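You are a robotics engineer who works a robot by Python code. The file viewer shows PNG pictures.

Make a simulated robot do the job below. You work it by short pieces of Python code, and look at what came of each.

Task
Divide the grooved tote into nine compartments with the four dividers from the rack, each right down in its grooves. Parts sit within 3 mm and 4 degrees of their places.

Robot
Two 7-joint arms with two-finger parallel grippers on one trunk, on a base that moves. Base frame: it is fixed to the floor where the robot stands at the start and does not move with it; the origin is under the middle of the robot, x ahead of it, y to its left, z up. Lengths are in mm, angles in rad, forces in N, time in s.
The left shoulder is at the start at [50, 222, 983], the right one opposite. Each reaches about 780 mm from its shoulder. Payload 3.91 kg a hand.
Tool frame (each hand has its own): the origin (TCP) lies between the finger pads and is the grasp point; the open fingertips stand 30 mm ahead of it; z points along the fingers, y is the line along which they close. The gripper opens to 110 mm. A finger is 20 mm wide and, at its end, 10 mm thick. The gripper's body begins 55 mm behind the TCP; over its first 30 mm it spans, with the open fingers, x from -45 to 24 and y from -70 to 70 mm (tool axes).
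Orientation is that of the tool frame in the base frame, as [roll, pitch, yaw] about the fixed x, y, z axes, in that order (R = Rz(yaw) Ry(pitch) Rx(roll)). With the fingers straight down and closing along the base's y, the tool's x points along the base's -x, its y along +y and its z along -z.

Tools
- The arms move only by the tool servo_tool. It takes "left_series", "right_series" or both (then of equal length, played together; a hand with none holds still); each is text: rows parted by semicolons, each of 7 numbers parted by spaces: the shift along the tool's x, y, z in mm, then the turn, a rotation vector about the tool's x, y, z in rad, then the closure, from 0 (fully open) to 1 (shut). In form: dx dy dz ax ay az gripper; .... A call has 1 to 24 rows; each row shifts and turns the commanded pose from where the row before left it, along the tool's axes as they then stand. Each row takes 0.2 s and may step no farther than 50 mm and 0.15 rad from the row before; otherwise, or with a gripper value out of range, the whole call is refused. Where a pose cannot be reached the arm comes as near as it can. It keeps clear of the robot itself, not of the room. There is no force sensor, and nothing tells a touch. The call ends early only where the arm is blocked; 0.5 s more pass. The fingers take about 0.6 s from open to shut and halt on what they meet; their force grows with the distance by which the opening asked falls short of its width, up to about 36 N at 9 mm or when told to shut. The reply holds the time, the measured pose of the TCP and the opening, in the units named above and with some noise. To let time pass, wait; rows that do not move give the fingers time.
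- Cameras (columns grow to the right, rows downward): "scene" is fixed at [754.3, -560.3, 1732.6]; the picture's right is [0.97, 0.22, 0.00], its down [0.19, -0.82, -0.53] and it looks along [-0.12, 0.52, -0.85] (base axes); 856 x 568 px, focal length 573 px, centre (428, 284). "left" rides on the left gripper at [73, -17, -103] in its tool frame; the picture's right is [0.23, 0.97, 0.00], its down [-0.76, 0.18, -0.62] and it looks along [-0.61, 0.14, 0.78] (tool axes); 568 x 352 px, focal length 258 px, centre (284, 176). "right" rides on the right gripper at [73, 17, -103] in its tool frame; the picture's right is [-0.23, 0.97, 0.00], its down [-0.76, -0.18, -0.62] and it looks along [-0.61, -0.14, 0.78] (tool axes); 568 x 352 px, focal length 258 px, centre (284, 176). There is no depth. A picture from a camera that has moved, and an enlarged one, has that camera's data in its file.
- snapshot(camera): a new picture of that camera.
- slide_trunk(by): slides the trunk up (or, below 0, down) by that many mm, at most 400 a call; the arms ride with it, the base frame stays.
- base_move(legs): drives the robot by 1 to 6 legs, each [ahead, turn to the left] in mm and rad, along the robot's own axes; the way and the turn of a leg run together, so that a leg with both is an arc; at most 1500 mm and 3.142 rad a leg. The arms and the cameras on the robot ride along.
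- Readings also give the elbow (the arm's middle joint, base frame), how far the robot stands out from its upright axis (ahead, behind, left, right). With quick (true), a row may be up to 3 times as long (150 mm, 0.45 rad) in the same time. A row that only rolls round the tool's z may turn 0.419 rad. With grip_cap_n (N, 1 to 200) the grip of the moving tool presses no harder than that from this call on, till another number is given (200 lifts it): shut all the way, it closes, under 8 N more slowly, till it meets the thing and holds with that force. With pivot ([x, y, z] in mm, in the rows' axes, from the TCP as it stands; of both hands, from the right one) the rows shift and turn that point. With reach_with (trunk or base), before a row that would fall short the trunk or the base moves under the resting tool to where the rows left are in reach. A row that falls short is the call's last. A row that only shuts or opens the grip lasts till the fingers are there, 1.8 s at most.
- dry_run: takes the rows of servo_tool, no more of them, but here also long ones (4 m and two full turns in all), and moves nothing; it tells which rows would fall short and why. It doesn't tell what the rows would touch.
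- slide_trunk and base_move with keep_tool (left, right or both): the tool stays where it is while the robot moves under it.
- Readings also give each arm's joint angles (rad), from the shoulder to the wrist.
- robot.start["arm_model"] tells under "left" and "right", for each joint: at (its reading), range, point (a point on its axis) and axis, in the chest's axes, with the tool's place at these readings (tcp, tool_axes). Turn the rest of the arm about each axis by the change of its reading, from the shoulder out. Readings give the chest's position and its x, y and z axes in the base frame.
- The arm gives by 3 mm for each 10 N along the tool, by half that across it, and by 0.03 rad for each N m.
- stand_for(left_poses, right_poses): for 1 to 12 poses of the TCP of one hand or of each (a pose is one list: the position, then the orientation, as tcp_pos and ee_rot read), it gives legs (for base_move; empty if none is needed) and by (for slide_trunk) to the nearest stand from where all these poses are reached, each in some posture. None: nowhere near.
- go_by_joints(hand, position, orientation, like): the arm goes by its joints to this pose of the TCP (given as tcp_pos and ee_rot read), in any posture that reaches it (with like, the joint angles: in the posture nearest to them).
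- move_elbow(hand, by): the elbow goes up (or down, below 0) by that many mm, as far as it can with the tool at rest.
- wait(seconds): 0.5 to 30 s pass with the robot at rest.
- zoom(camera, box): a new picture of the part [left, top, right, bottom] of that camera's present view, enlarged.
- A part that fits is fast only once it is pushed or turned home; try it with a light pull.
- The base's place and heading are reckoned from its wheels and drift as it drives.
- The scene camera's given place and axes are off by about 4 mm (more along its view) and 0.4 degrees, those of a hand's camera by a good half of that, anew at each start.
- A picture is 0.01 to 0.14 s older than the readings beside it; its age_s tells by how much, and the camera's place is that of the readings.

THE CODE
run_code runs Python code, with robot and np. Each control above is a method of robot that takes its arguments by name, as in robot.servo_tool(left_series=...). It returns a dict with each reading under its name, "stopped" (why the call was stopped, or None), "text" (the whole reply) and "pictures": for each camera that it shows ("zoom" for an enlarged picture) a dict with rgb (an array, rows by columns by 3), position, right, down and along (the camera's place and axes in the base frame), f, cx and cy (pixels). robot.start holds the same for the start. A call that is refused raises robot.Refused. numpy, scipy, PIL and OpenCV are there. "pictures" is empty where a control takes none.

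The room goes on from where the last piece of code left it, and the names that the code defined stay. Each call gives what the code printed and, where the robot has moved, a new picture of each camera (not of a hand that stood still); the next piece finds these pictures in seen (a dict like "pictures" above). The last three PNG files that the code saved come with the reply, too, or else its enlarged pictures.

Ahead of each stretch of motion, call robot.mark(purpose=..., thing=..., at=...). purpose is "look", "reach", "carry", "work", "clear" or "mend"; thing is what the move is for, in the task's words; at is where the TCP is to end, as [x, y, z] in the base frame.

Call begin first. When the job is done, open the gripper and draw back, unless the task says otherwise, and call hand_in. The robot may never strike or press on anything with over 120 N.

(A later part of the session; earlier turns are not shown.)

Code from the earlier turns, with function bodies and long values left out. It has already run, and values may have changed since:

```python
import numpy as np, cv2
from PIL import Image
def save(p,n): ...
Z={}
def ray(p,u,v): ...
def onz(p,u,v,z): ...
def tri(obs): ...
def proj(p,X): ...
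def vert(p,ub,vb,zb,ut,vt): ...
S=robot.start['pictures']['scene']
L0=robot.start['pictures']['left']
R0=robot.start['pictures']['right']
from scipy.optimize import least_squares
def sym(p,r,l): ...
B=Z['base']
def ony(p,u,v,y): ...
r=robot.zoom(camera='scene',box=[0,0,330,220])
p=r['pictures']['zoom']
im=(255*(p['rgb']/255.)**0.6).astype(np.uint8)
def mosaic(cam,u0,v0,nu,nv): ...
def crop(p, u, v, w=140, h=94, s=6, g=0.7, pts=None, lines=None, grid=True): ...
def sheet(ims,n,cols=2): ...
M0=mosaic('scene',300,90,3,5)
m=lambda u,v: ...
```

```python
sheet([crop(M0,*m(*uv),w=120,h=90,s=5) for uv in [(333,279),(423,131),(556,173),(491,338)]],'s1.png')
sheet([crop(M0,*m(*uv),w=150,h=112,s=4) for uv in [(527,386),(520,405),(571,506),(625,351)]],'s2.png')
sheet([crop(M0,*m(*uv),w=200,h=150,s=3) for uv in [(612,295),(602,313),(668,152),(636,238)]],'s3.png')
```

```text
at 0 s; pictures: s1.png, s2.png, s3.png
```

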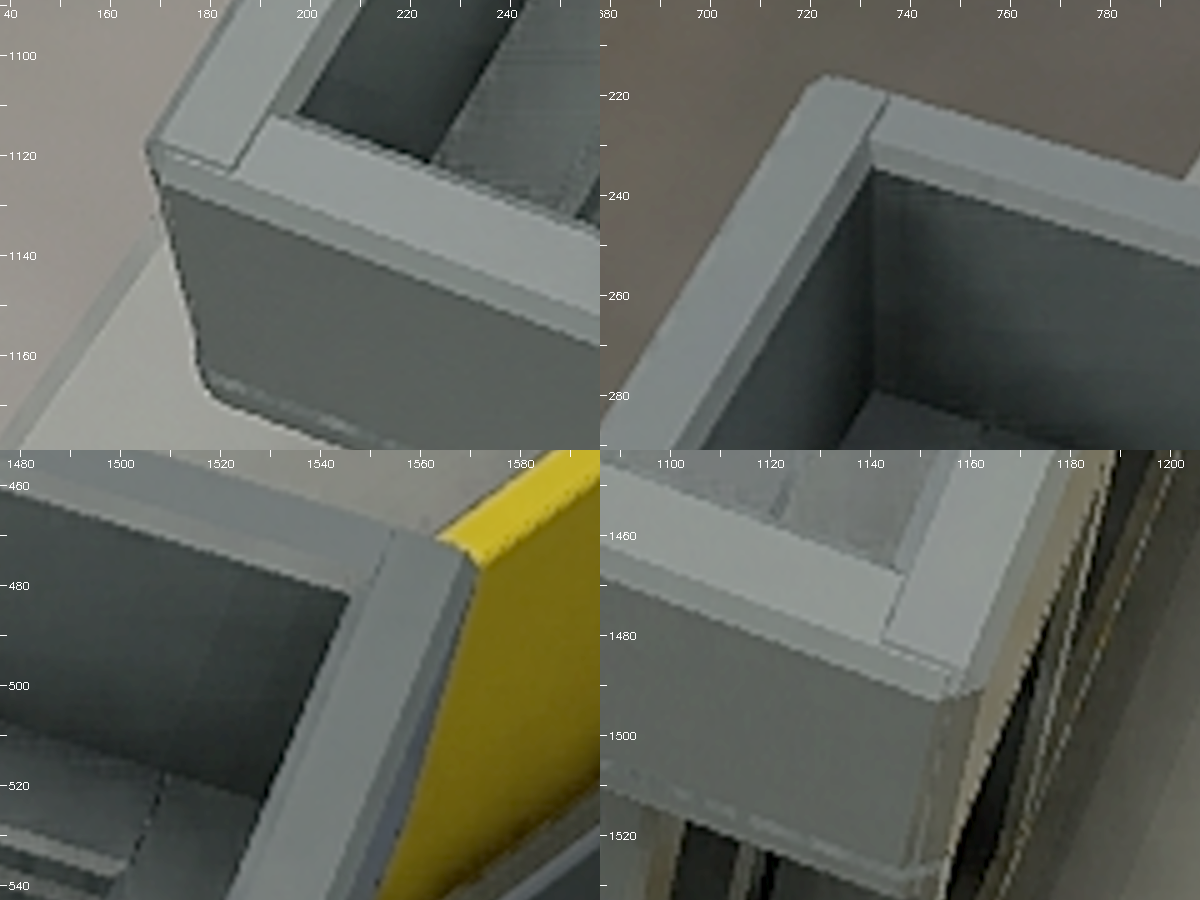

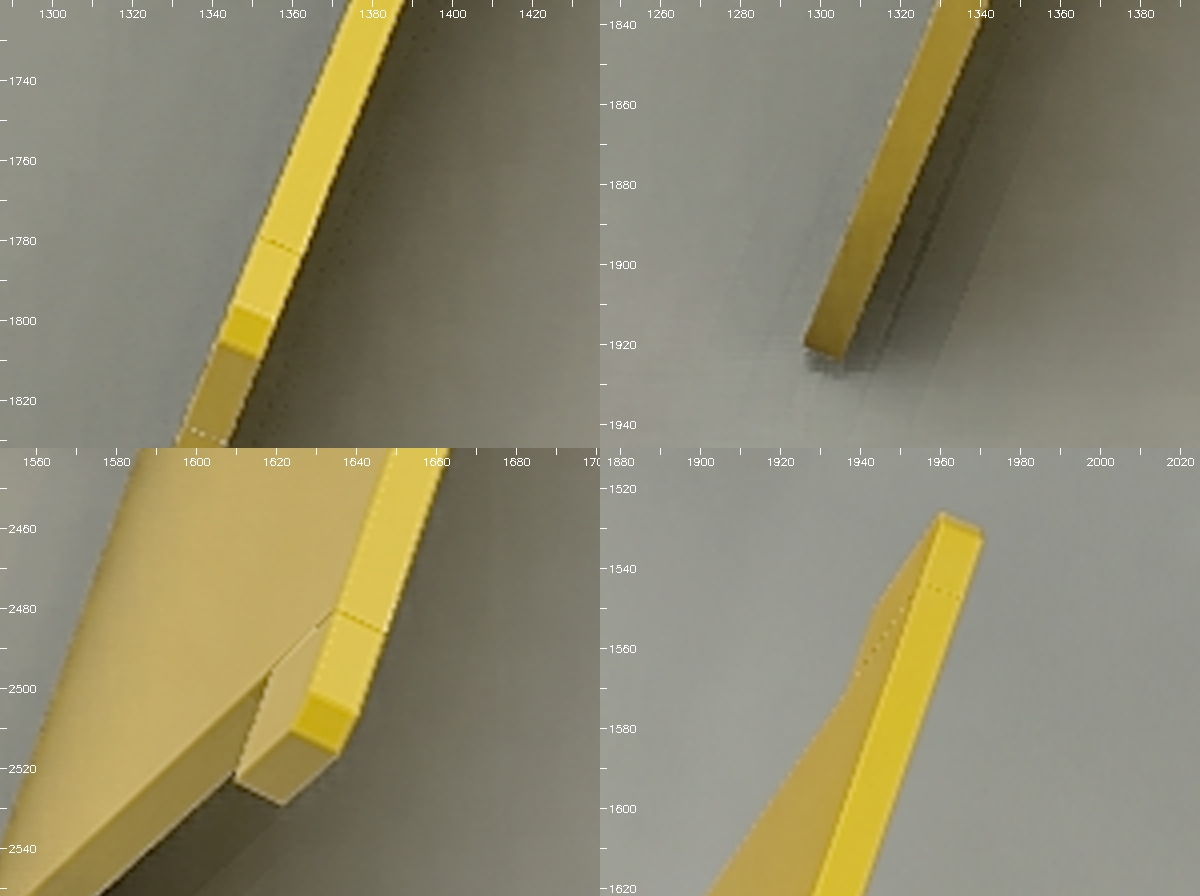

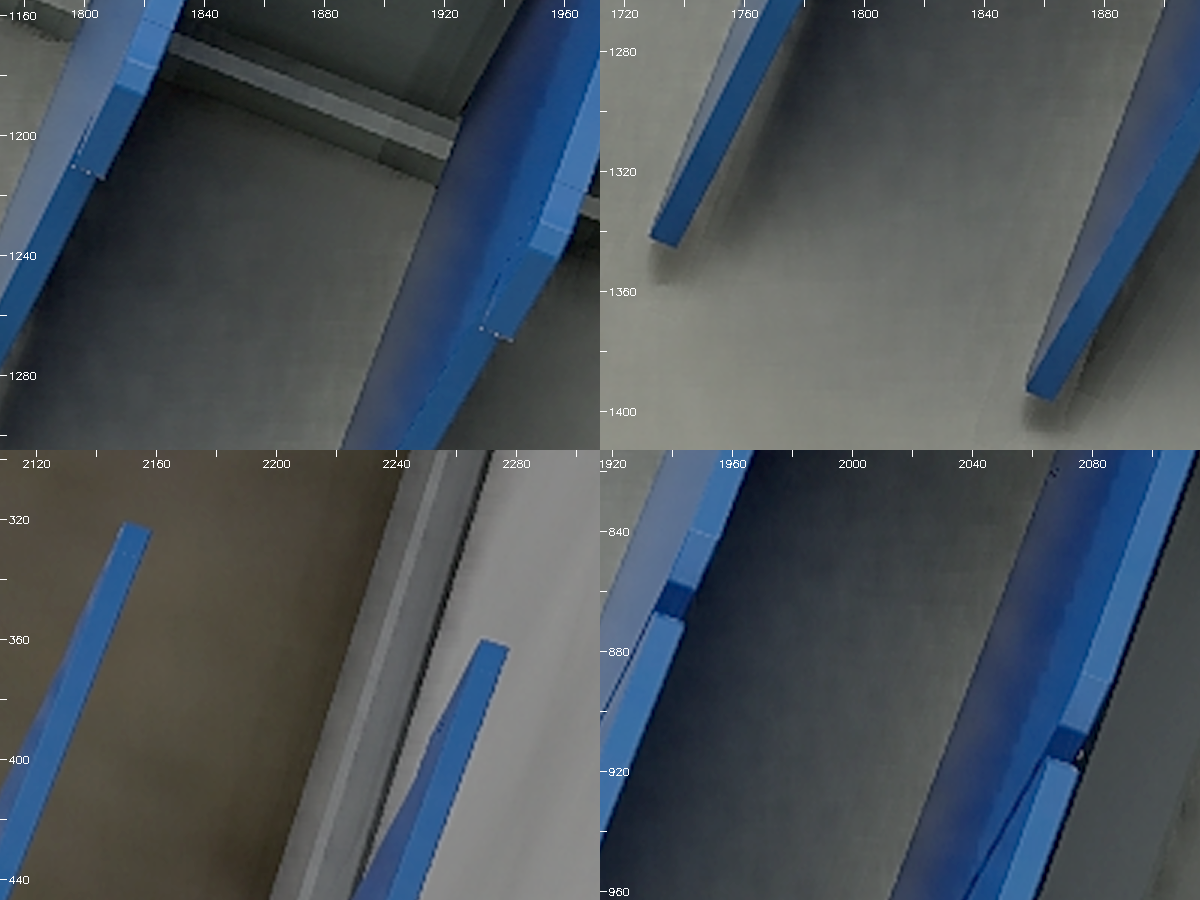

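```python
from scipy.spatial.transform import Rotation as Rot
# tote params: ga,gb groove offsets; fa,fb rib-front half distances; hc chamfer-bottom height over floor; gw half gap; ra,rb rim inner corner; hr
def totepts(q):
    ga,gb,fa,fb,hc,gw,ra,rb,hr,wd=q
    P=[];U=[]
    def add(p,u):P.append(p);U.append(u)
    add([-ga-gw,fb,hc],(975.5,398));add([-ga+gw,fb,hc],(988.5,402))
    add([ga-gw,fb,hc],(1226.5,477));add([ga+gw,fb,hc],(1239.5,481))
    add([-ga-gw,fb,0],(961,575));add([-ga+gw,fb,0],(973,578.5))
    add([ga-gw,fb,0],(1196.5,650.5));add([ga+gw,fb,0],(1208.5,654.5))
    add([-fa,gb+gw,hc],(621,562.5));add([-fa,gb-gw,hc],(615,572));add([-fa,gb+gw,0],(628,733));add([-fa,gb-gw,0],(623,742.5))
    add([-fa,-gb+gw,hc],(458.5,838));add([-fa,-gb-gw,hc],(451.5,848.5));add([-fa,-gb+gw,0],(477,999.5));add([-fa,-gb-gw,0],(471,1009.5))
    add([fa,-gb+gw,hc],(1238.5,1110));add([fa,-gb-gw,hc],(1233,1122));add([fa,gb+gw,hc],(1365.5,806));add([fa,gb-gw,hc],(1361,816.5))
    add([-ga-gw,-fb,hc],(531.5,1226.5));add([-ga+gw,-fb,hc],(545,1232));add([ga-gw,-fb,hc],(818.5,1333.5));add([ga+gw,-fb,hc],(833,1338.5))
    add([-ra,-rb,hr],(193.5,1111.5));add([-ra,rb,hr],(731.5,228.5));add([ra,rb,hr],(1548.5,479.5));add([ra,-rb,hr],(1147,1468))
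    add([-ga-gw,fb+wd,0],(968,561.5));add([ga-gw,fb+wd,0],(1202.5,637));add([-fa-wd,gb-gw-4.6,0],(599,746));add([-fa-wd,-gb-gw-4.6,0],(445.5,1014))
    return np.array(P),np.array(U)
def f(x):
    P,U=totepts(x[5:]); R=Rot.from_euler('xyz',[x[3],x[4],x[2]]).as_matrix()
    return (proj(M0,P@R.T+[x[0],x[1],815])-U).ravel()
s=least_squares(f,[652,80,-0.17,0,0,44,60,125,175,85,2.2,142,190,108,7])
np.set_printoptions(precision=2,suppress=True,linewidth=150)
print(s.x[:2],np.degrees(s.x[2:5]),s.x[5:],np.abs(s.fun).max(),s.fun.std()); TOTE0=s.x.copy()
Rt=Rot.from_euler('xyz',[s.x[3],s.x[4],0]).as_matrix()
for n,zb,nb,ns,fs in [('Y1',812,(1301,1922.5),(1357,1781.5),None),('Y2',812,(1550.9,2567.1),(1641.5,2483.5),(1961,1546)),('B1',816,(1733.5,1343.5),(1823,1164),(2151.5,331.5)),('B2',816,(1859,1394),(1962,1217),(2270,371))]:
    Bp,T=vert(M0,*nb,zb,*ns); print(n,Bp,T,T[2]-zb)
    if fs: F=onz(M0,*fs,T[2]); d=F-T; print('  far',F,np.linalg.norm(d),np.degrees(np.arctan2(d[1],d[0])),(F+T)/2)
sheet([crop(M0,*m(*uv),w=150,h=112,s=4) for uv in [(576,261),(563,513),(592,459),(594,411)]],'s2.png')
```

```text
[651.41  78.08] [-10.     0.19   0.51] [ 43.9   60.09 124.78 173.81  86.69   2.22 141.13 190.05 111.8    6.81] 1.3427765723563425 0.41502141760946465
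Y1 [ 824.36 -204.62  812.  ] [ 824.95 -204.73  915.38] 103.37671860874366
Y2 [ 909.83 -357.68  812.  ] [ 910.39 -358.11  915.69] 103.69328144753285
  far [ 970.46 -104.08  915.69] 261.0397885245982 76.69593942020086 [ 940.42 -231.09  915.69]
B1 [926.23   5.34 816.  ] [926.76   5.18 919.13] 103.13150859735345
  far [1011.28  357.58  919.13] 362.3904261967408 76.51375752289681 [969.02 181.38 919.13]
B2 [964.56  -3.76 816.  ] [965.27  -4.03 919.57] 103.57142831733142
  far [1049.15  347.35  919.57] 361.2572695462276 76.57359561873585 [1007.21  171.66  919.57]
at 0 s; pictures: s2.png
```

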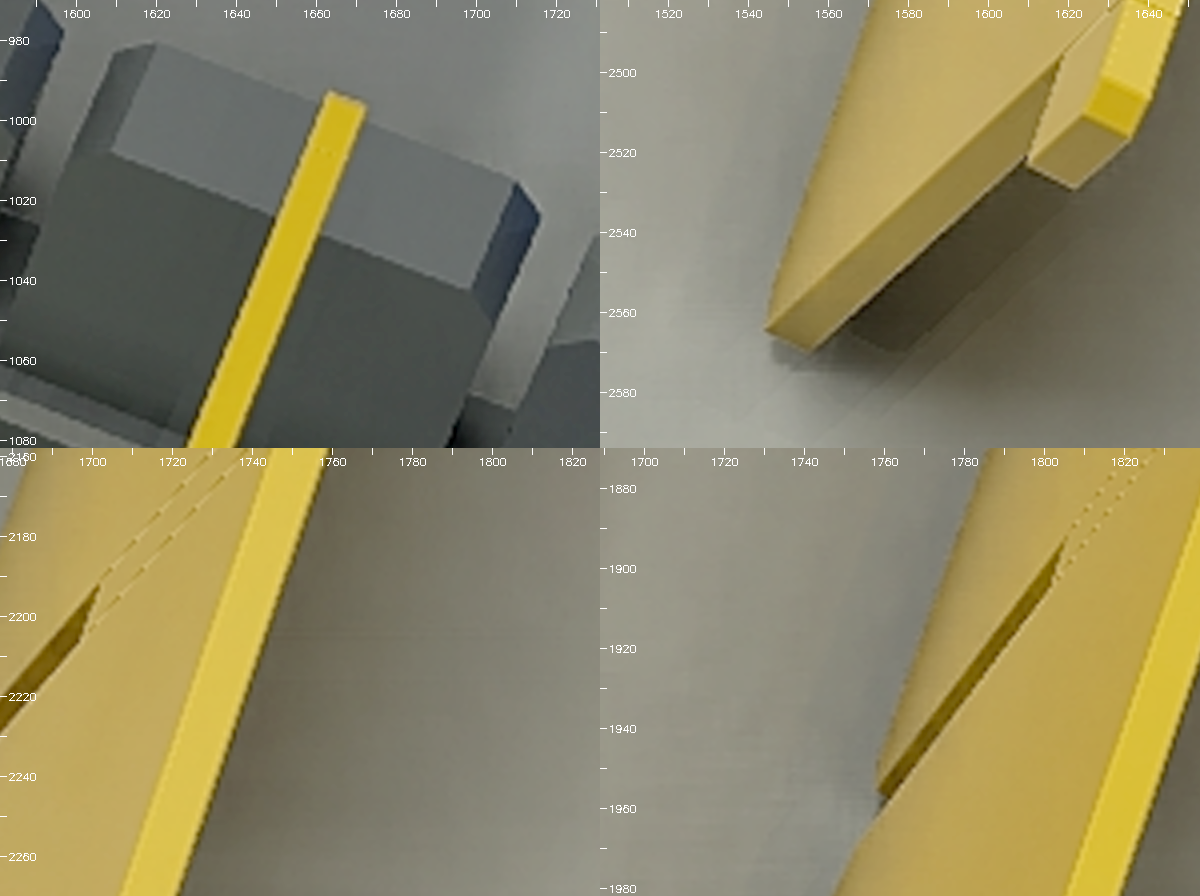

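```python
PEL0=mosaic('scene',0,150,2,3)
ML0=mosaic('left',80,40,4,4); MR0=mosaic('right',320,100,3,3)
robot.mark(purpose='reach',thing='dividers in the rack',at=[381,134,1317])
r=robot.slide_trunk(by=150); print(r['text'])
PEL1=mosaic('scene',0,90,2,4)
sheet([crop(PEL0,840,828,w=1680,h=1656,s=0.6,g=0.6,grid=True)],'s1.png',1)
sheet([crop(PEL1,840,1104,w=1680,h=2208,s=0.6,g=0.6,grid=True)],'s2.png',1)
```

```text
time_s: 2.4
left_tcp_pos: [380.2, 133.3, 1317.0]
left_ee_rot: [3.141, -0.001, 3.14]
left_opening: 109.8
left_joint angles: [2.601, 0.38, -1.899, 1.187, -0.709, 2.009, -2.3]
left_elbow: [201.0, 315.4, 1371.8]
right_tcp_pos: [303.8, -156.3, 1295.2]
right_ee_rot: [3.14, -0.002, 3.141]
right_opening: 110.2
right_joint angles: [2.599, 0.623, -1.684, 1.585, -0.681, 2.012, -2.016]
right_elbow: [183.6, -383.2, 1348.5]
trunk travel left (down, up): [-375.0, 107.0]
robot x, y, heading: [-1.6, 0.0, 0.001]
stands out: [429.0, 293.0, 387.0, 445.0]
chest position: [0.1, 0.2, 1132.6]
chest axes: [[1.0, 0.0, -0.0001], [0.0, 1.0, 0.0], [0.0001, 0.0, 1.0]]
at 2 s; pictures: scene, right, left, s1.png, s2.png
```

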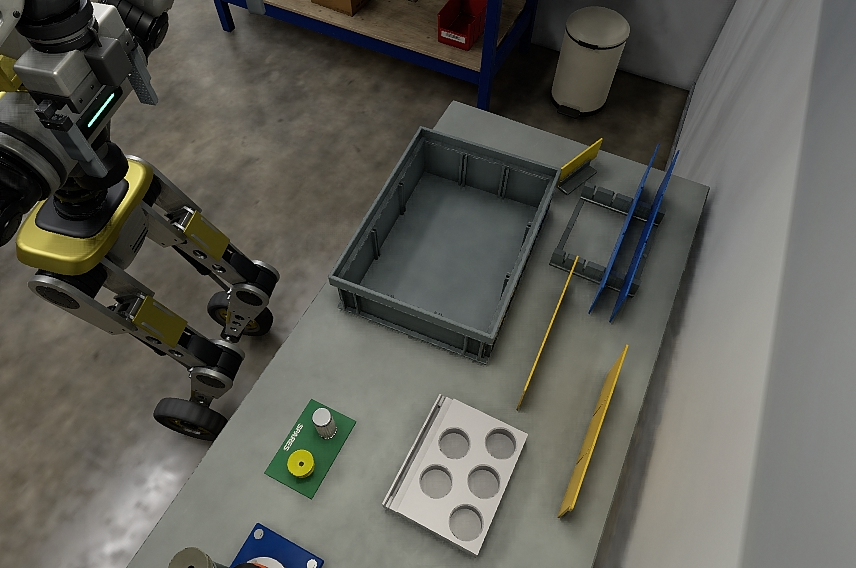

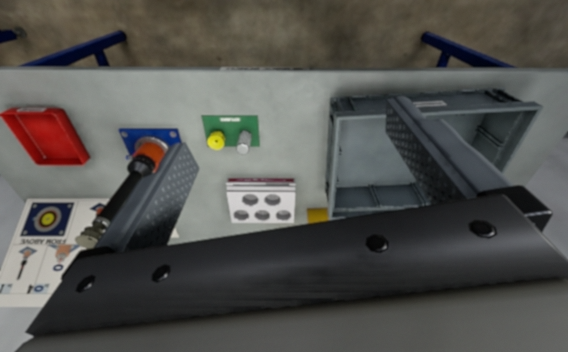

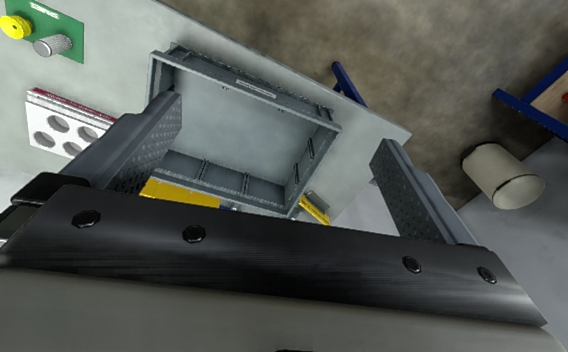

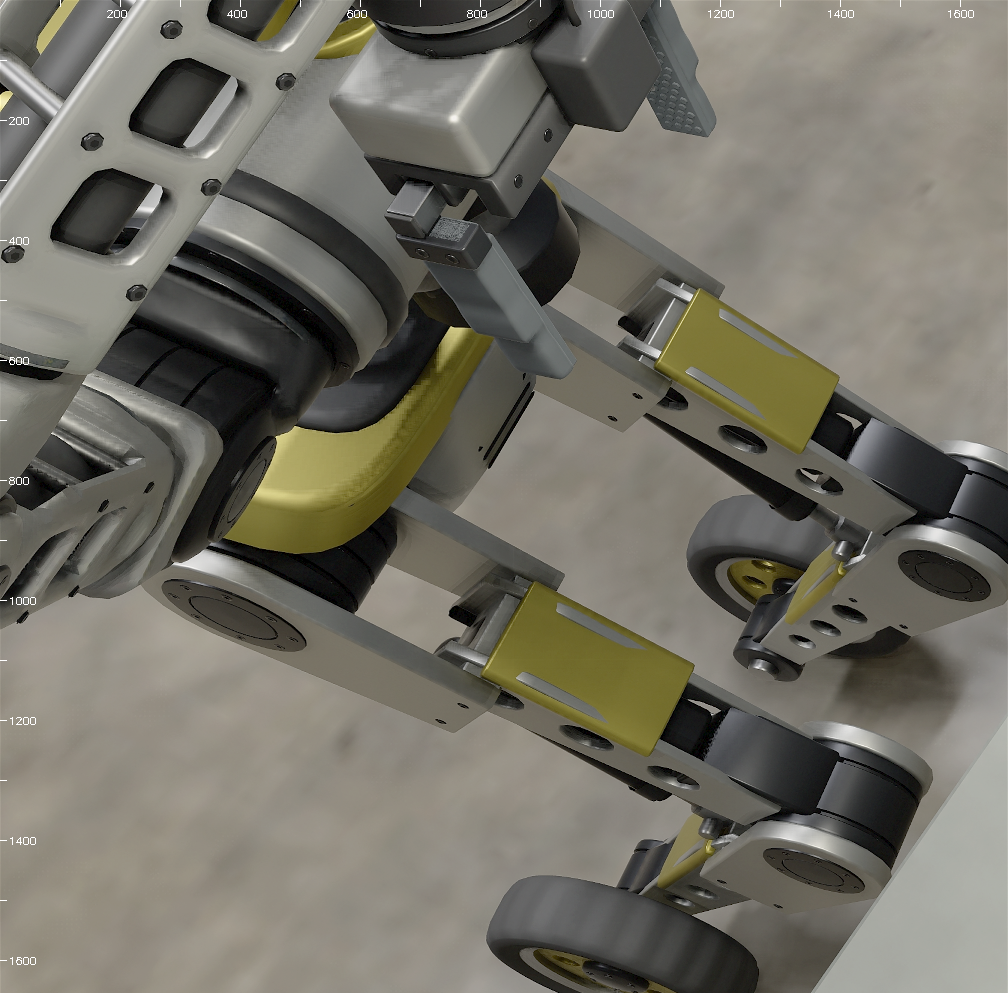

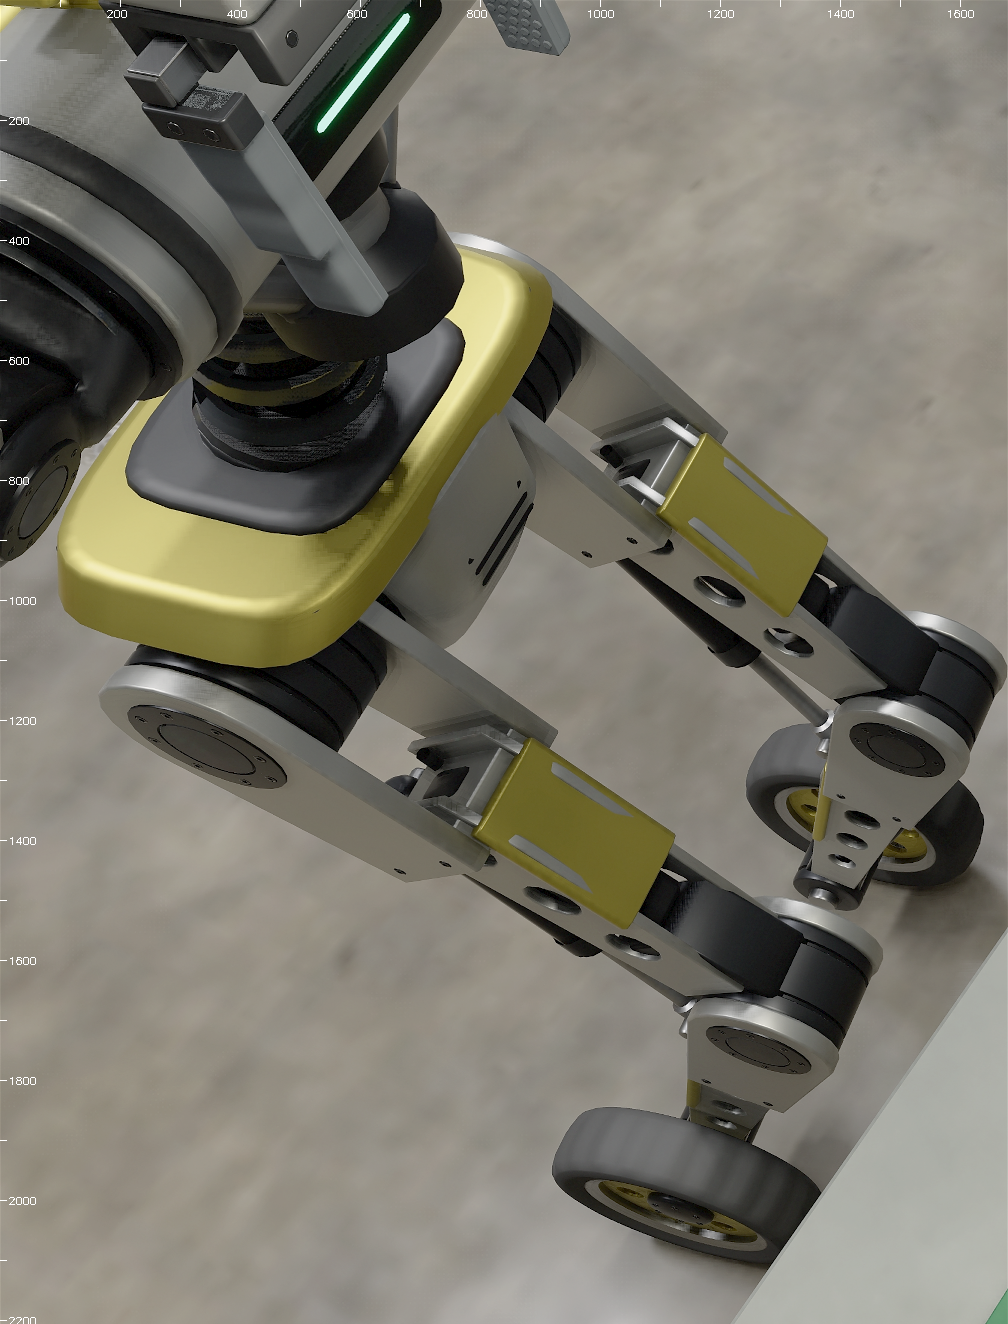

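```python
P0=dict(PEL0); P0['position']=np.array(PEL0['position'])+[0,0,150]
k=1/0.6
for n,a,b in [('hip',(233,615),(208,745)),('belly',(578,245),(463,270)),('belly2',(552,197),(430,205)),('slot',(490,465),(482,585)),('yellow',(345,520),(325,630)),('black',(345,430),(315,530)),('yel left',(556,180),(547,285))]:
    print(n,tri([(P0,a[0]*k,a[1]*k),(PEL1,b[0]*k,b[1]*k)]))
for n,a,b in [('thigh top',(527,738),(705,432)),('thigh low',(674,832),(828,540)),('knee',(830,985),(968,672)),('light',(320,130),(407,17)),('yellow',(335,595),(545,280))]:
    print(n,sym(PEL1,np.array(a)*k,np.array(b)*k))
ML1=mosaic('left',130,30,3,4); MR1=mosaic('right',310,80,3,3)
sheet([crop(ML1,830,672,w=1656,h=1344,s=0.7,g=0.8)],'s1.png',1)
r=robot.zoom(camera='right',box=[0,90,240,260]); save(r['pictures']['zoom'],'s2.png'); Z['rr']=r['pictures']['zoom']
```

```text
hip (array([-779.4 ,  149.28,   -8.18]), [24.2, 24.2])
belly (array([ 65.43,  30.07, 974.6 ]), [0.9, 0.9])
belly2 (array([  77.67,   22.63, 1028.23]), [1.5, 1.5])
slot (array([-412.22,  245.15,  255.27]), [25.7, 25.7])
yellow (array([-438.45,  120.76,  351.13]), [25.1, 25.1])
black (array([-433.46,  170.54,  421.44]), [22.0, 22.0])
yel left (array([-419.92,  490.69,  377.86]), [23.8, 23.8])
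thigh top (array([ 77.09, 111.93, 756.37]), array([ 1.4 ,  0.8 , -1.55, -0.89]))
thigh low (array([129.25, 109.82, 665.25]), array([ 2.29,  1.18, -2.51, -1.29]))
knee (array([181.72, 123.19, 505.74]), array([-1.86, -0.84,  2.04,  0.92]))
light (array([ 114.76,   35.64, 1135.03]), array([-0.57, -0.45,  0.6 ,  0.47]))
yellow (array([ 24.69, 111.22, 876.  ]), array([ 1.08,  0.71, -1.2 , -0.79]))
at 2 s; pictures: s1.png, s2.png
```

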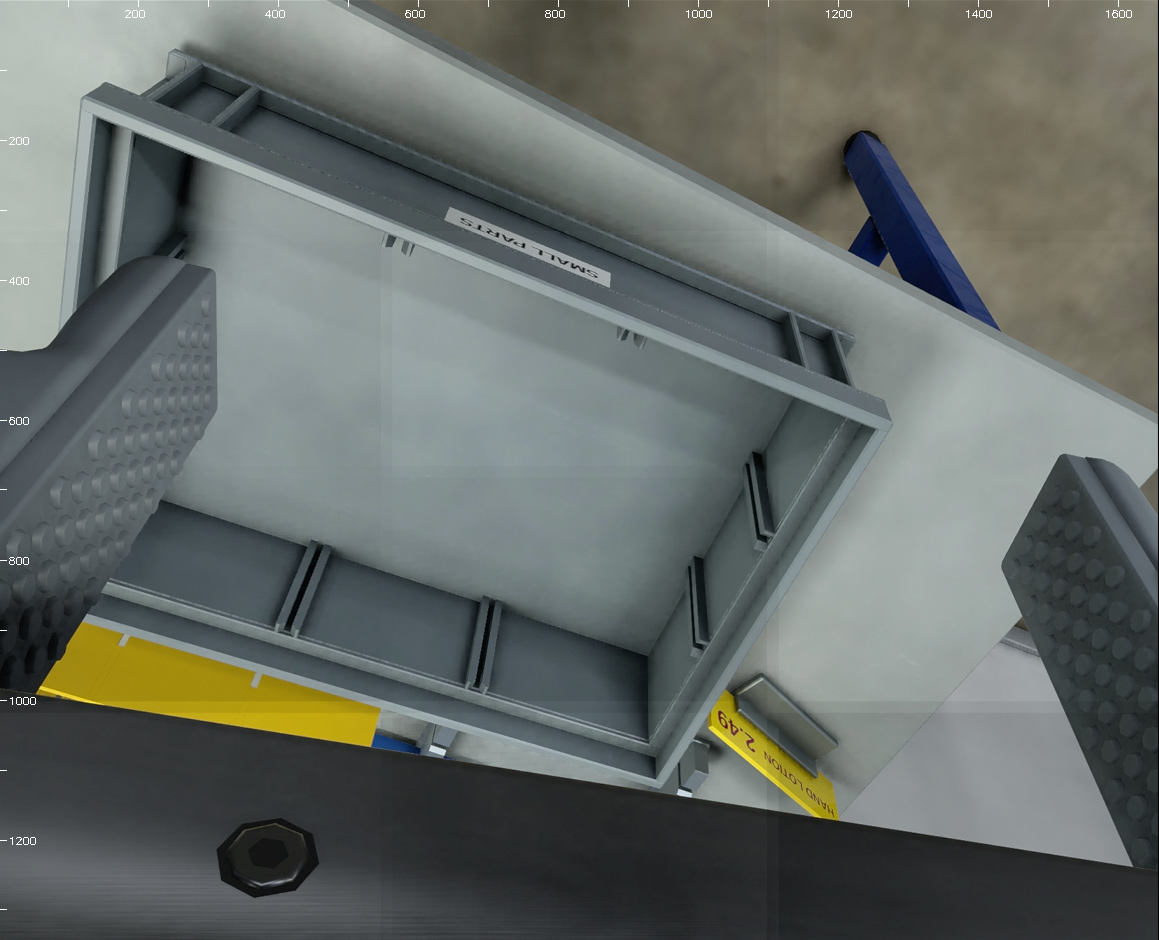

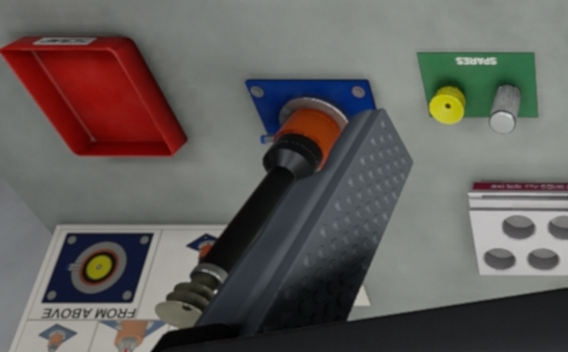

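```python
for i in range(4):
    p=robot.zoom(camera='left',box=[200,100,300,162])['pictures']['zoom']; print(p['position'],np.round(p['along']*1000,1),p['age_s'])
ga,gb,fa,fb,hc,gw,ra,rb,hr,wd=TOTE0[5:]
def Rz(a): return np.array([[np.cos(a),-np.sin(a),0],[np.sin(a),np.cos(a),0],[0,0,1]])
def T2W(P,t=(651.4,78.1,815,np.radians(-10))): return np.asarray(P,float)@Rz(t[3]).T+np.array(t[:3])
def views(p,Ps,n,w=100,h=75,s=4,cols=3,g=0.7):
    sheet([crop(p,*proj(p,X),w=w,h=h,s=s,g=g,pts=[proj(p,X)]) for X in Ps],n,cols)
views(ML1,T2W([[fa,-gb,0],[fa,gb,0],[fa,-gb,hc],[fa,gb,hc],[-ga,fb,0],[ga,fb,0],[-ra,-rb,hr],[-ra,rb,hr],[ra,rb,hr]]),'s1.png')
views(MR1,T2W([[fa,-gb,0],[fa+wd,-fb-wd,0],[ga,-fb,0],[-ra,-rb,hr],[-ra,rb,hr],[ra,-rb,hr],[-ga,fb,0],[-ga,-fb,0],[-fa,-gb,hc]]),'s2.png')
```

```text
[ 308.   117.1 1420.3] [ 607.5  142.4 -781.5] 0.022
[ 308.   117.1 1420.3] [ 607.5  142.4 -781.5] 0.022
[ 308.   117.1 1420.3] [ 607.5  142.4 -781.5] 0.022
[ 308.   117.1 1420.3] [ 607.5  142.4 -781.5] 0.022
at 2 s; pictures: s1.png, s2.png
```

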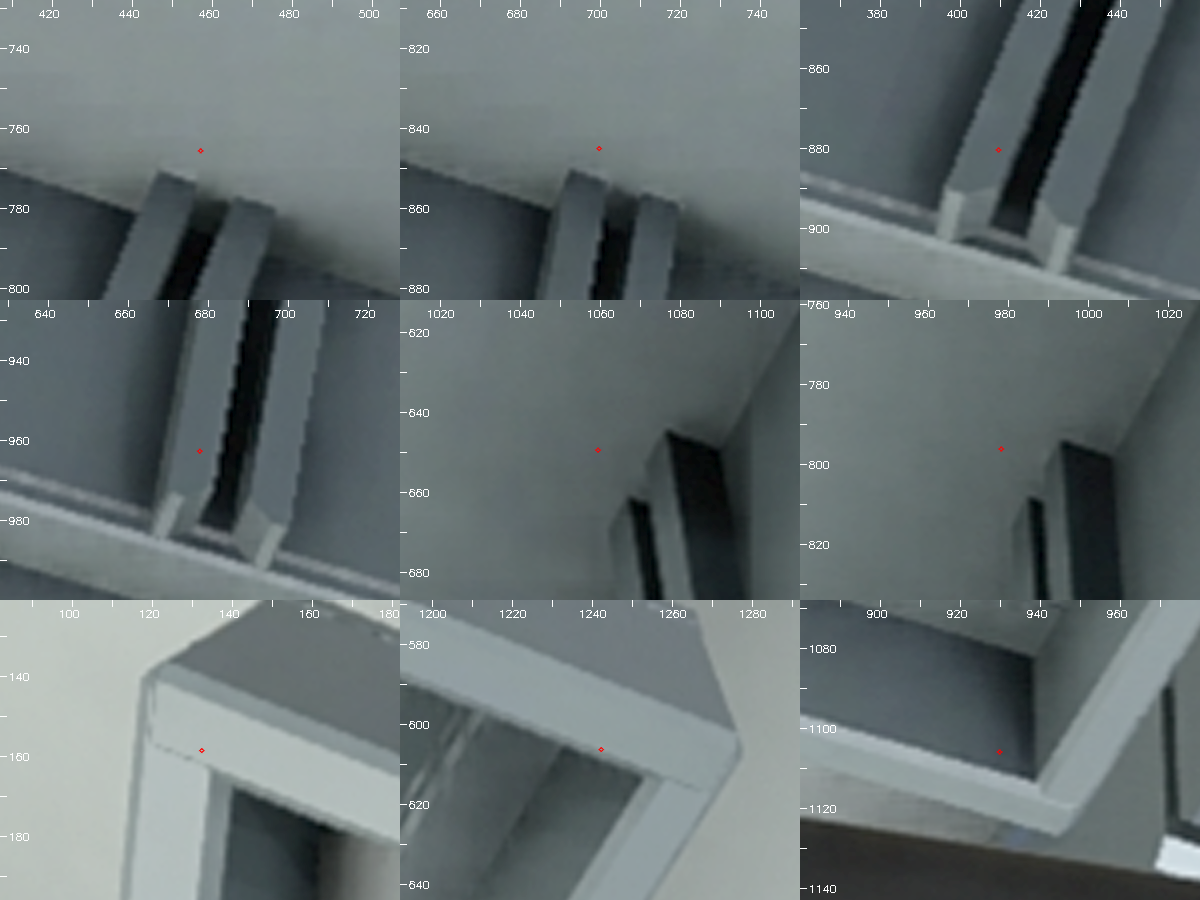

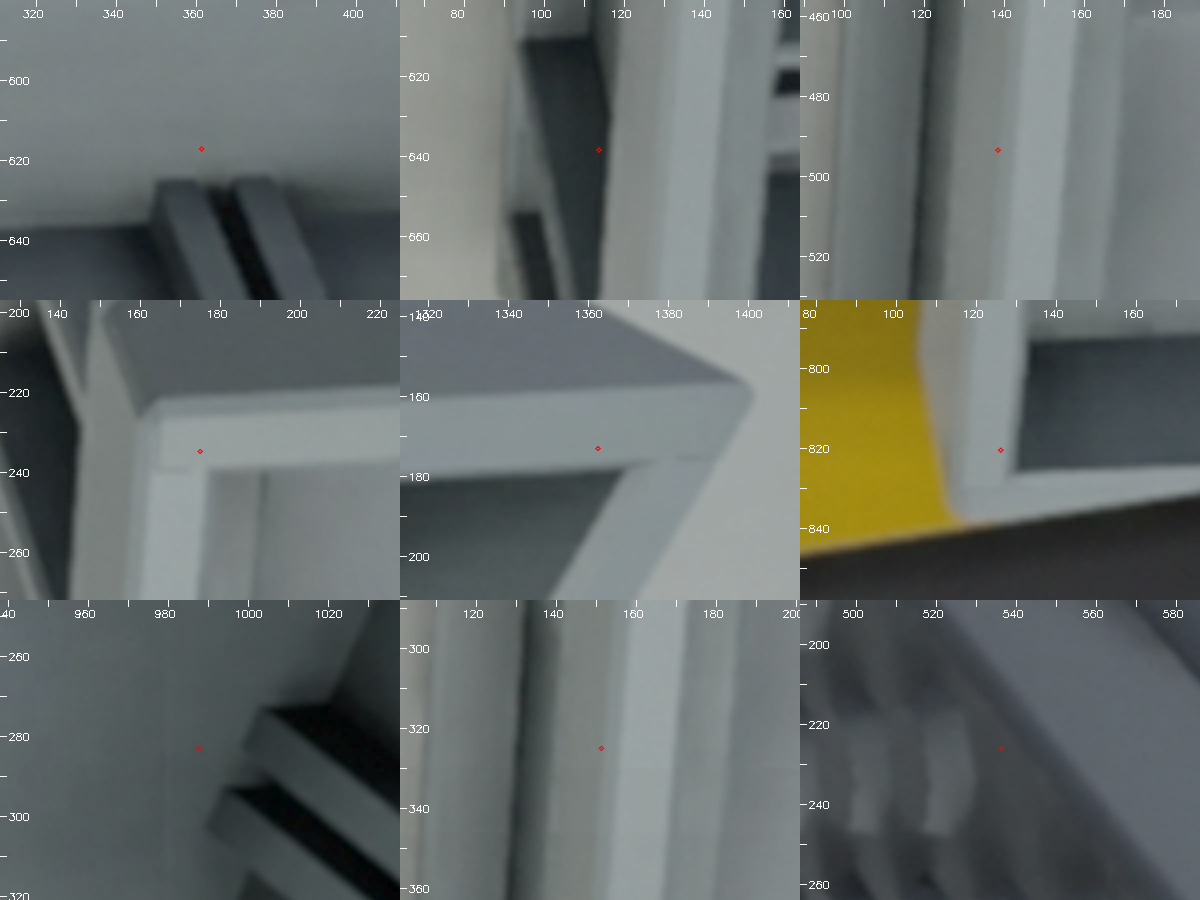

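```python
from types import SimpleNamespace as NS
PAR={}  # name -> [value, prior mean, prior sigma]
def par(n,v,s): 
    v=np.atleast_1d(np.array(v,float)); PAR[n]=[v.copy(),v.copy(),np.ones_like(v)*np.array(s,float)]
d2r=np.pi/180
par('scene',[0]*6,[4,4,6,.4*d2r,.4*d2r,.4*d2r]); par('left',[0]*6,[2.2,2.2,3,.22*d2r,.22*d2r,.22*d2r]); par('right',[0]*6,[2.2,2.2,3,.22*d2r,.22*d2r,.22*d2r])
par('tote',[651.4,78.1,815,-10*d2r],[50,50,50,.1]); par('dims',TOTE0[5:],5)
PICS={}
def addpic(n,p,cam,odo=None):
    PICS[n]=NS(p=p,cam=cam,odo=odo)
    if cam!='scene': par('n_'+n,[0]*6,[.35,.35,.35,.0012,.0012,.0012])
def V(): return {k:v[0] for k,v in PAR.items()}
def o2w(v,odo):
    if odo is None: return np.eye(3),np.zeros(3)
    o=v[odo]; c=np.array([400,120,0.]); R=Rz(o[2]); return R,c+np.array([o[0],o[1],0])-R@c
def camof(n,v=None):
    v=v or V(); P=PICS[n]; p=P.p
    R=np.array([p['right'],p['down'],p['along']],float).T; U_,_,Vt=np.linalg.svd(R); R=U_@Vt; t=np.array(p['position'],float)
    c=v[P.cam]+(v['n_'+n] if P.cam!='scene' else 0)
    t=t+R@c[:3]; R=R@Rot.from_rotvec(c[3:]).as_matrix()
    if P.cam!='scene': Ro,to=o2w(v,P.odo); t=Ro@t+to; R=Ro@R
    q=dict(p); q.update(position=t,right=R[:,0],down=R[:,1],along=R[:,2]); return q
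OBS=[]  # (pic, fn(v)->world pts, uv, sigma)
def tp(expr):
    code=compile(expr,'e','eval')
    def fn(v):
        d=dict(zip('ga gb fa fb hc gw ra rb hr wd'.split(),v['dims'])); return T2W(eval(code,d),v['tote'])
    return fn
def obs(pic,fn,uv,s=0.8): OBS.append((pic,fn,np.array(uv,float),s))
EXTRA=[]
def solve(show=True,free=None):
    keys=list(PAR) if free is None else free; idx=np.cumsum([0]+[len(PAR[k][0]) for k in keys])
    mu=np.concatenate([PAR[k][1] for k in keys]); sg=np.concatenate([PAR[k][2] for k in keys]); x0=(np.concatenate([PAR[k][0] for k in keys])-mu)/sg
    def un(x):
        v=V(); y=mu+x*sg
        for i,k in enumerate(keys): v[k]=y[idx[i]:idx[i+1]]
        return v
    def res(x,parts=False):
        v=un(x); cams={n:camof(n,v) for n in {o[0] for o in OBS}}
        rr=[]
        for n,fn,uv,s in OBS:
            if uv is None: rr.append(np.ravel(fn(v,cams[n]))/s)
            else: rr.append(((proj(cams[n],fn(v))-uv)/s).ravel())
        rr+= [np.ravel(e(v)) for e in EXTRA]
        return rr if parts else np.concatenate(rr+[x])
    s=least_squares(res,x0,loss='soft_l1',f_scale=2.5,x_scale='jac',max_nfev=25); v=un(s.x)
    for k in keys: PAR[k][0]=v[k].copy()
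    global COV; C=np.linalg.inv(s.jac.T@s.jac)*np.outer(sg,sg); COV=(keys,idx,C)
    if show:
        rr=res(s.x,True); by={}
        for o,r_ in zip(OBS,rr): by.setdefault(o[0],[]).extend(r_*o[3])
        print({k:(round(float(np.std(a)),2),round(float(np.abs(a).max()),1)) for k,a in by.items()})
        for i,k in enumerate(keys):
            if not k.startswith('n_'):
                sd=np.sqrt(np.diag(C))[idx[i]:idx[i+1]]; sc=np.where(PAR[k][2]<=0.2,1/d2r,1); print(k,v[k]*sc,'+-',sd*sc)
addpic('M0',M0,'scene'); addpic('ML1',ML1,'left'); addpic('MR1',MR1,'right'); addpic('ML0',ML0,'left'); addpic('MR0',MR0,'right')
obs('M0',lambda v:T2W(totepts(v['dims'])[0],v['tote']),totepts(TOTE0[5:])[1],0.6)
obs('ML1',tp('[[fa,-gb-gw,0],[fa,-gb+gw,0],[fa,gb-gw,0],[fa,gb+gw,0],[fa,-gb-gw,hc],[fa,-gb+gw,hc],[fa,gb-gw,hc],[fa,gb+gw,hc],[-ga-gw,fb,0],[-ga+gw,fb,0],[ga-gw,fb,0],[ga+gw,fb,0],[-ra,-rb,hr],[-ra,rb,hr],[ra,rb,hr]]'),
 [(456.5,773.5),(465.5,776.5),(702.5,852.5),(711,855.5),(410,889.5),(420.5,892.5),(681,972),(690,975),(1073,653),(1068,661.5),(989.5,801),(985.5,808),(135,163),(1254.5,611),(939.5,1115.5)])
obs('MR1',tp('[[fa,-gb-gw,0],[fa,-gb+gw,0],[-ra,-rb,hr],[-ra,rb,hr],[ra,-rb,hr],[-ga-gw,fb,0],[-ga+gw,fb,0]]'),[(364.5,624.5),(373.5,624.5),(176.5,239),(1373.5,176.5),(128,828),(998.5,283),(994.5,292.5)],1.0)
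solve()
def TW(e): return tp(e)(V())
q=camof('ML0'); a=[crop(q,*proj(q,X),w=100,h=75,s=4,pts=[proj(q,X)]) for X in TW('[[-ra,-rb,hr],[-ra,rb,hr],[-ga,fb,0],[ga,fb,0],[-ga,fb,hc],[fa,gb,0]]')]
q=camof('MR0'); a+=[crop(q,*proj(q,X),w=100,h=75,s=4,pts=[proj(q,X)]) for X in TW('[[-ra,-rb,hr],[-ga,fb,0],[-ga,fb,hc]]')]
sheet(a,'s1.png',3)
```

```text
{'M0': (0.44, 1.6), 'ML1': (0.62, 1.4), 'MR1': (1.03, 2.2)}
scene [-2.79 -4.04 -6.55 -0.29  0.25 -0.39] +- [2.77 2.7  3.91 0.05 0.09 0.13]
left [-0.88 -0.71  3.45  0.26  0.03  0.  ] +- [1.86 1.69 2.13 0.1  0.13 0.13]
right [ 0.44  0.4  -0.55  0.27 -0.16 -0.13] +- [1.73 1.68 2.13 0.11 0.13 0.13]
tote [653.16  80.47 810.57  -9.79] +- [2.61 2.   4.03 0.15]
dims [ 44.35  60.76 126.05 175.79  87.4    2.24 142.6  192.16 112.57   6.84] +- [0.26 0.35 0.72 1.02 0.54 0.04 0.82 1.11 0.71 0.14]
at 2 s; pictures: s1.png
```

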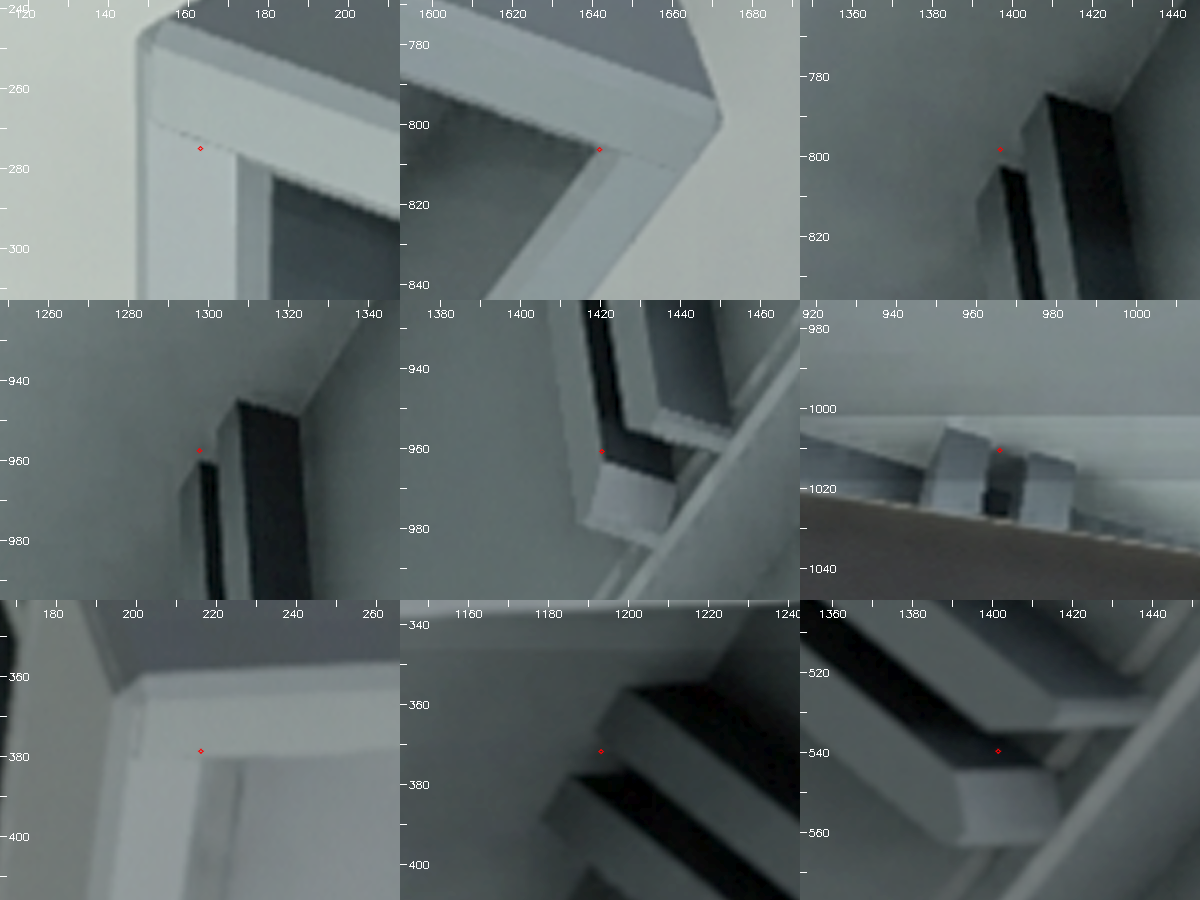

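```python
obs('ML0',tp('[[-ra,-rb,hr],[-ra,rb,hr],[-ga-gw,fb,0],[-ga+gw,fb,0],[ga-gw,fb,0],[ga+gw,fb,0],[-ga-gw,fb,hc],[-ga+gw,fb,hc],[fa,gb-gw,0],[fa,gb+gw,0]]'),
 [(172.5,276.5),(1647,807),(1402,793.5),(1397.5,802.5),(1302,953),(1298,960),(1426.5,954),(1420.5,963.5),(964.5,1008),(973.5,1010.5)])
obs('MR0',tp('[[-ra,-rb,hr],[-ga-gw,fb,0],[-ga+gw,fb,0],[-ga-gw,fb,hc],[-ga+gw,fb,hc]]'),[(216.5,380.5),(1191.5,367),(1186,377),(1398.5,534),(1391.5,544)],1.0)
solve()
q=camof('M0'); zt=PAR['tote'][0][2]-3
tb=np.array([onz(q,*m(u,v),zt) for u,v in [(453,101),(128,568),(709,187),(594,568)]]); print(tb)
e=tb[0]-tb[1]; e/=np.linalg.norm(e); nrm=np.array([e[1],-e[0],0]); print(np.degrees(np.arctan2(nrm[1],nrm[0])),tb@nrm)
ql=camof('ML1'); print('edge from left',[onz(ql,u/0.7+2,v/0.7,zt)@nrm for u,v in [(1158,424),(330,0)]])
for n,zb,nb,ns,fs in [('Y1',zt,(1301,1922.5),(1357,1781.5),(1662,1008)),('Y2',zt,(1550,2567.1),(1641.5,2483.5),(1961,1546)),('B1',zt+4,(1733.5,1343.5),(1823,1164),(2151.5,331.5)),('B2',zt+4,(1859,1394),(1962,1217),(2270,371))]:
    Bp,T=vert(q,*nb,zb,*ns); F=onz(q,*fs,T[2]); d=F-T; c=(F+T)/2; print(n,Bp-T,'L',np.linalg.norm(d),np.degrees(np.arctan2(d[1],d[0])),c,'s,t',c@nrm,c@e)
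print('tool top',tri([(Z['rr'],176,313),(R0,18,322)]), 'base',onz(Z['rr'],312,115,zt))
```

```text
{'M0': (0.45, 1.4), 'ML1': (0.7, 2.0), 'MR1': (1.11, 2.3), 'ML0': (0.55, 1.3), 'MR0': (0.59, 1.2)}
scene [-0.77 -2.71 -9.68 -0.26  0.29 -0.34] +- [2.44 2.14 3.06 0.05 0.08 0.12]
left [-0.67 -0.41  3.29  0.18  0.11  0.05] +- [1.66 1.6  2.11 0.07 0.11 0.12]
right [ 0.3  -0.41 -1.06  0.24 -0.09 -0.06] +- [1.62 1.59 2.11 0.09 0.11 0.12]
tote [655.82  82.38 807.61  -9.84] +- [2.13 1.8  2.7  0.14]
dims [ 44.61  61.12 126.77 176.82  87.73   2.24 143.43 193.38 113.19   6.87] +- [0.16 0.22 0.45 0.63 0.35 0.04 0.51 0.68 0.46 0.14]
[[ 569.42  527.43  804.61]
 [ 311.45 -572.3   804.61]
 [1164.39  389.47  804.61]
 [ 978.68 -416.58  804.61]]
-13.201599956449249 [ 433.92  433.92 1044.67 1047.96]
edge from left [np.float64(428.11499893840806), np.float64(430.2201089199725)]
Y1 [   0.29   -0.06 -105.49] L 266.00557501786767 78.26778561145723 [859.15 -73.26 910.11] s,t 853.1792763883135 124.88473155921618
Y2 [   0.    -0.  -105.3] L 266.07486520153213 76.83956963407351 [ 950.06 -229.42  909.92] s,t 977.3427629007178 -6.387481020832536
B1 [   0.33   -0.1  -105.06] L 368.71067758705186 76.65330746013314 [977.86 190.14 913.67] s,t 908.5895271757963 408.4393725573512
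B2 [   0.13   -0.05 -105.47] L 367.72671061577495 76.71544802245603 [1016.89  180.7   914.08] s,t 948.7458831471407 408.15458643379833
tool top (array([ 537.01, -607.84, 1083.84]), [4.2, 4.2]) base [ 505.27 -568.66  804.61]
at 2 s; pictures: none, as the robot has not moved
```

```python
addpic('PEL1',PEL1,'scene'); qp=camof('PEL1')
for n,a,b in [('outer corner',(489,862),(726,436)),('inner corner',(556,737),(673,541)),('bolts outer/inner',(445,862),(445,862)),('yellow top',(527,738),(705,432)),('yellow top outer',(473,835),(658,510))][:2]:
    print(n,sym(qp,np.array(a)*k,np.array(b)*k))
print('yel', sym(qp,np.array((473,835))*k,np.array((705,432))*k), sym(qp,np.array((527,738))*k,np.array((658,510))*k), sym(qp,np.array((628,928))*k,np.array((828,540))*k))
for uv in [(489,862),(300,735),(208,745)]: print(uv,[ony(qp,uv[0]*k,uv[1]*k,y) for y in (-150,-165)])
sheet([crop(ML1,1500,520,w=150,h=100,s=4),crop(ML0,1400,400,w=300,h=200,s=2)],'s1.png')
def Rof(e): return Rot.from_euler('xyz',e).as_matrix()
def rows_to(p0,R0_,wps,g0):
    # wps: list of (pos,R,grip,n)
    rows=[];p=np.array(p0,float);R=R0_.copy();g=g0
    for P1,R1,g1,n in wps:
        P1=np.array(P1,float); rv=Rot.from_matrix(R.T@R1).as_rotvec()
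        n=max(n,int(np.ceil(np.linalg.norm(P1-p)/48)),int(np.ceil(np.linalg.norm(rv)/0.145)),1)
        dp=(P1-p)/n; dR=Rot.from_rotvec(rv/n).as_matrix()
        for i in range(n):
            rows.append(np.r_[R.T@dp,rv/n,g+(g1-g)*(i+1)/n]); R=R@dR
        p=P1;g=g1
    return rows
def txt(rows): return '; '.join(' '.join('%.3f'%x if i<3 else '%.5f'%x for i,x in enumerate(r_)) for r_ in rows)
def Rdown(yaw): return Rz(yaw)@np.array([[-1,0,0],[0,1,0],[0,0,-1.]])  # yaw 0: camera on robot side
st=r if False else robot.wait if False else None
pl=np.array([380.2,133.3,1317.0]); pr=np.array([303.8,-156.3,1295.2])
for d in (560,575,585):
    rows=rows_to(pr,Rdown(0),[([50+d-20,-222,1000],Rdown(-np.pi/2),0,1),([50+d,-222,950],Rdown(-np.pi/2),0,1),([50+d,-222,895],Rdown(-np.pi/2),0,1)],0)
    print(d,robot.dry_run(right_series=txt(rows))['text'])
    rows=rows_to(pl,Rdown(0),[([50+d-20,222,1000],Rdown(np.pi/2),0,1),([50+d,222,950],Rdown(np.pi/2),0,1),([50+d,222,895],Rdown(np.pi/2),0,1)],0)
    print(d,robot.dry_run(left_series=txt(rows))['text'])
```

```text
outer corner (array([ 42.66, 161.61, 673.68]), array([-2.41, -1.37,  2.75,  1.56]))
inner corner (array([ 42.84,  75.94, 672.94]), array([ 3.76,  2.13, -4.  , -2.26]))
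yel (array([ 35.2 , 153.09, 686.9 ]), array([ 0.3 ,  0.17, -0.34, -0.19])) (array([ 34.62,  86.76, 687.74]), array([-0.06, -0.04,  0.07,  0.04])) (array([ 91.62, 151.61, 587.86]), array([ 0.02,  0.01, -0.02, -0.01]))
(489, 862) [array([  22.66, -150.  ,  641.98]), array([  49.22, -165.  ,  681.92])]
(300, 735) [array([ -31.61, -150.  ,  768.35]), array([  -3.09, -165.  ,  803.7 ])]
(208, 745) [array([-112.98, -150.  ,  725.92]), array([ -81.5 , -165.  ,  762.81])]
560 every row is in reach
560 every row is in reach
575 every row is in reach
575 every row is in reach
585 every row is in reach
585 every row is in reach
at 2 s; pictures: scene, s1.png
```

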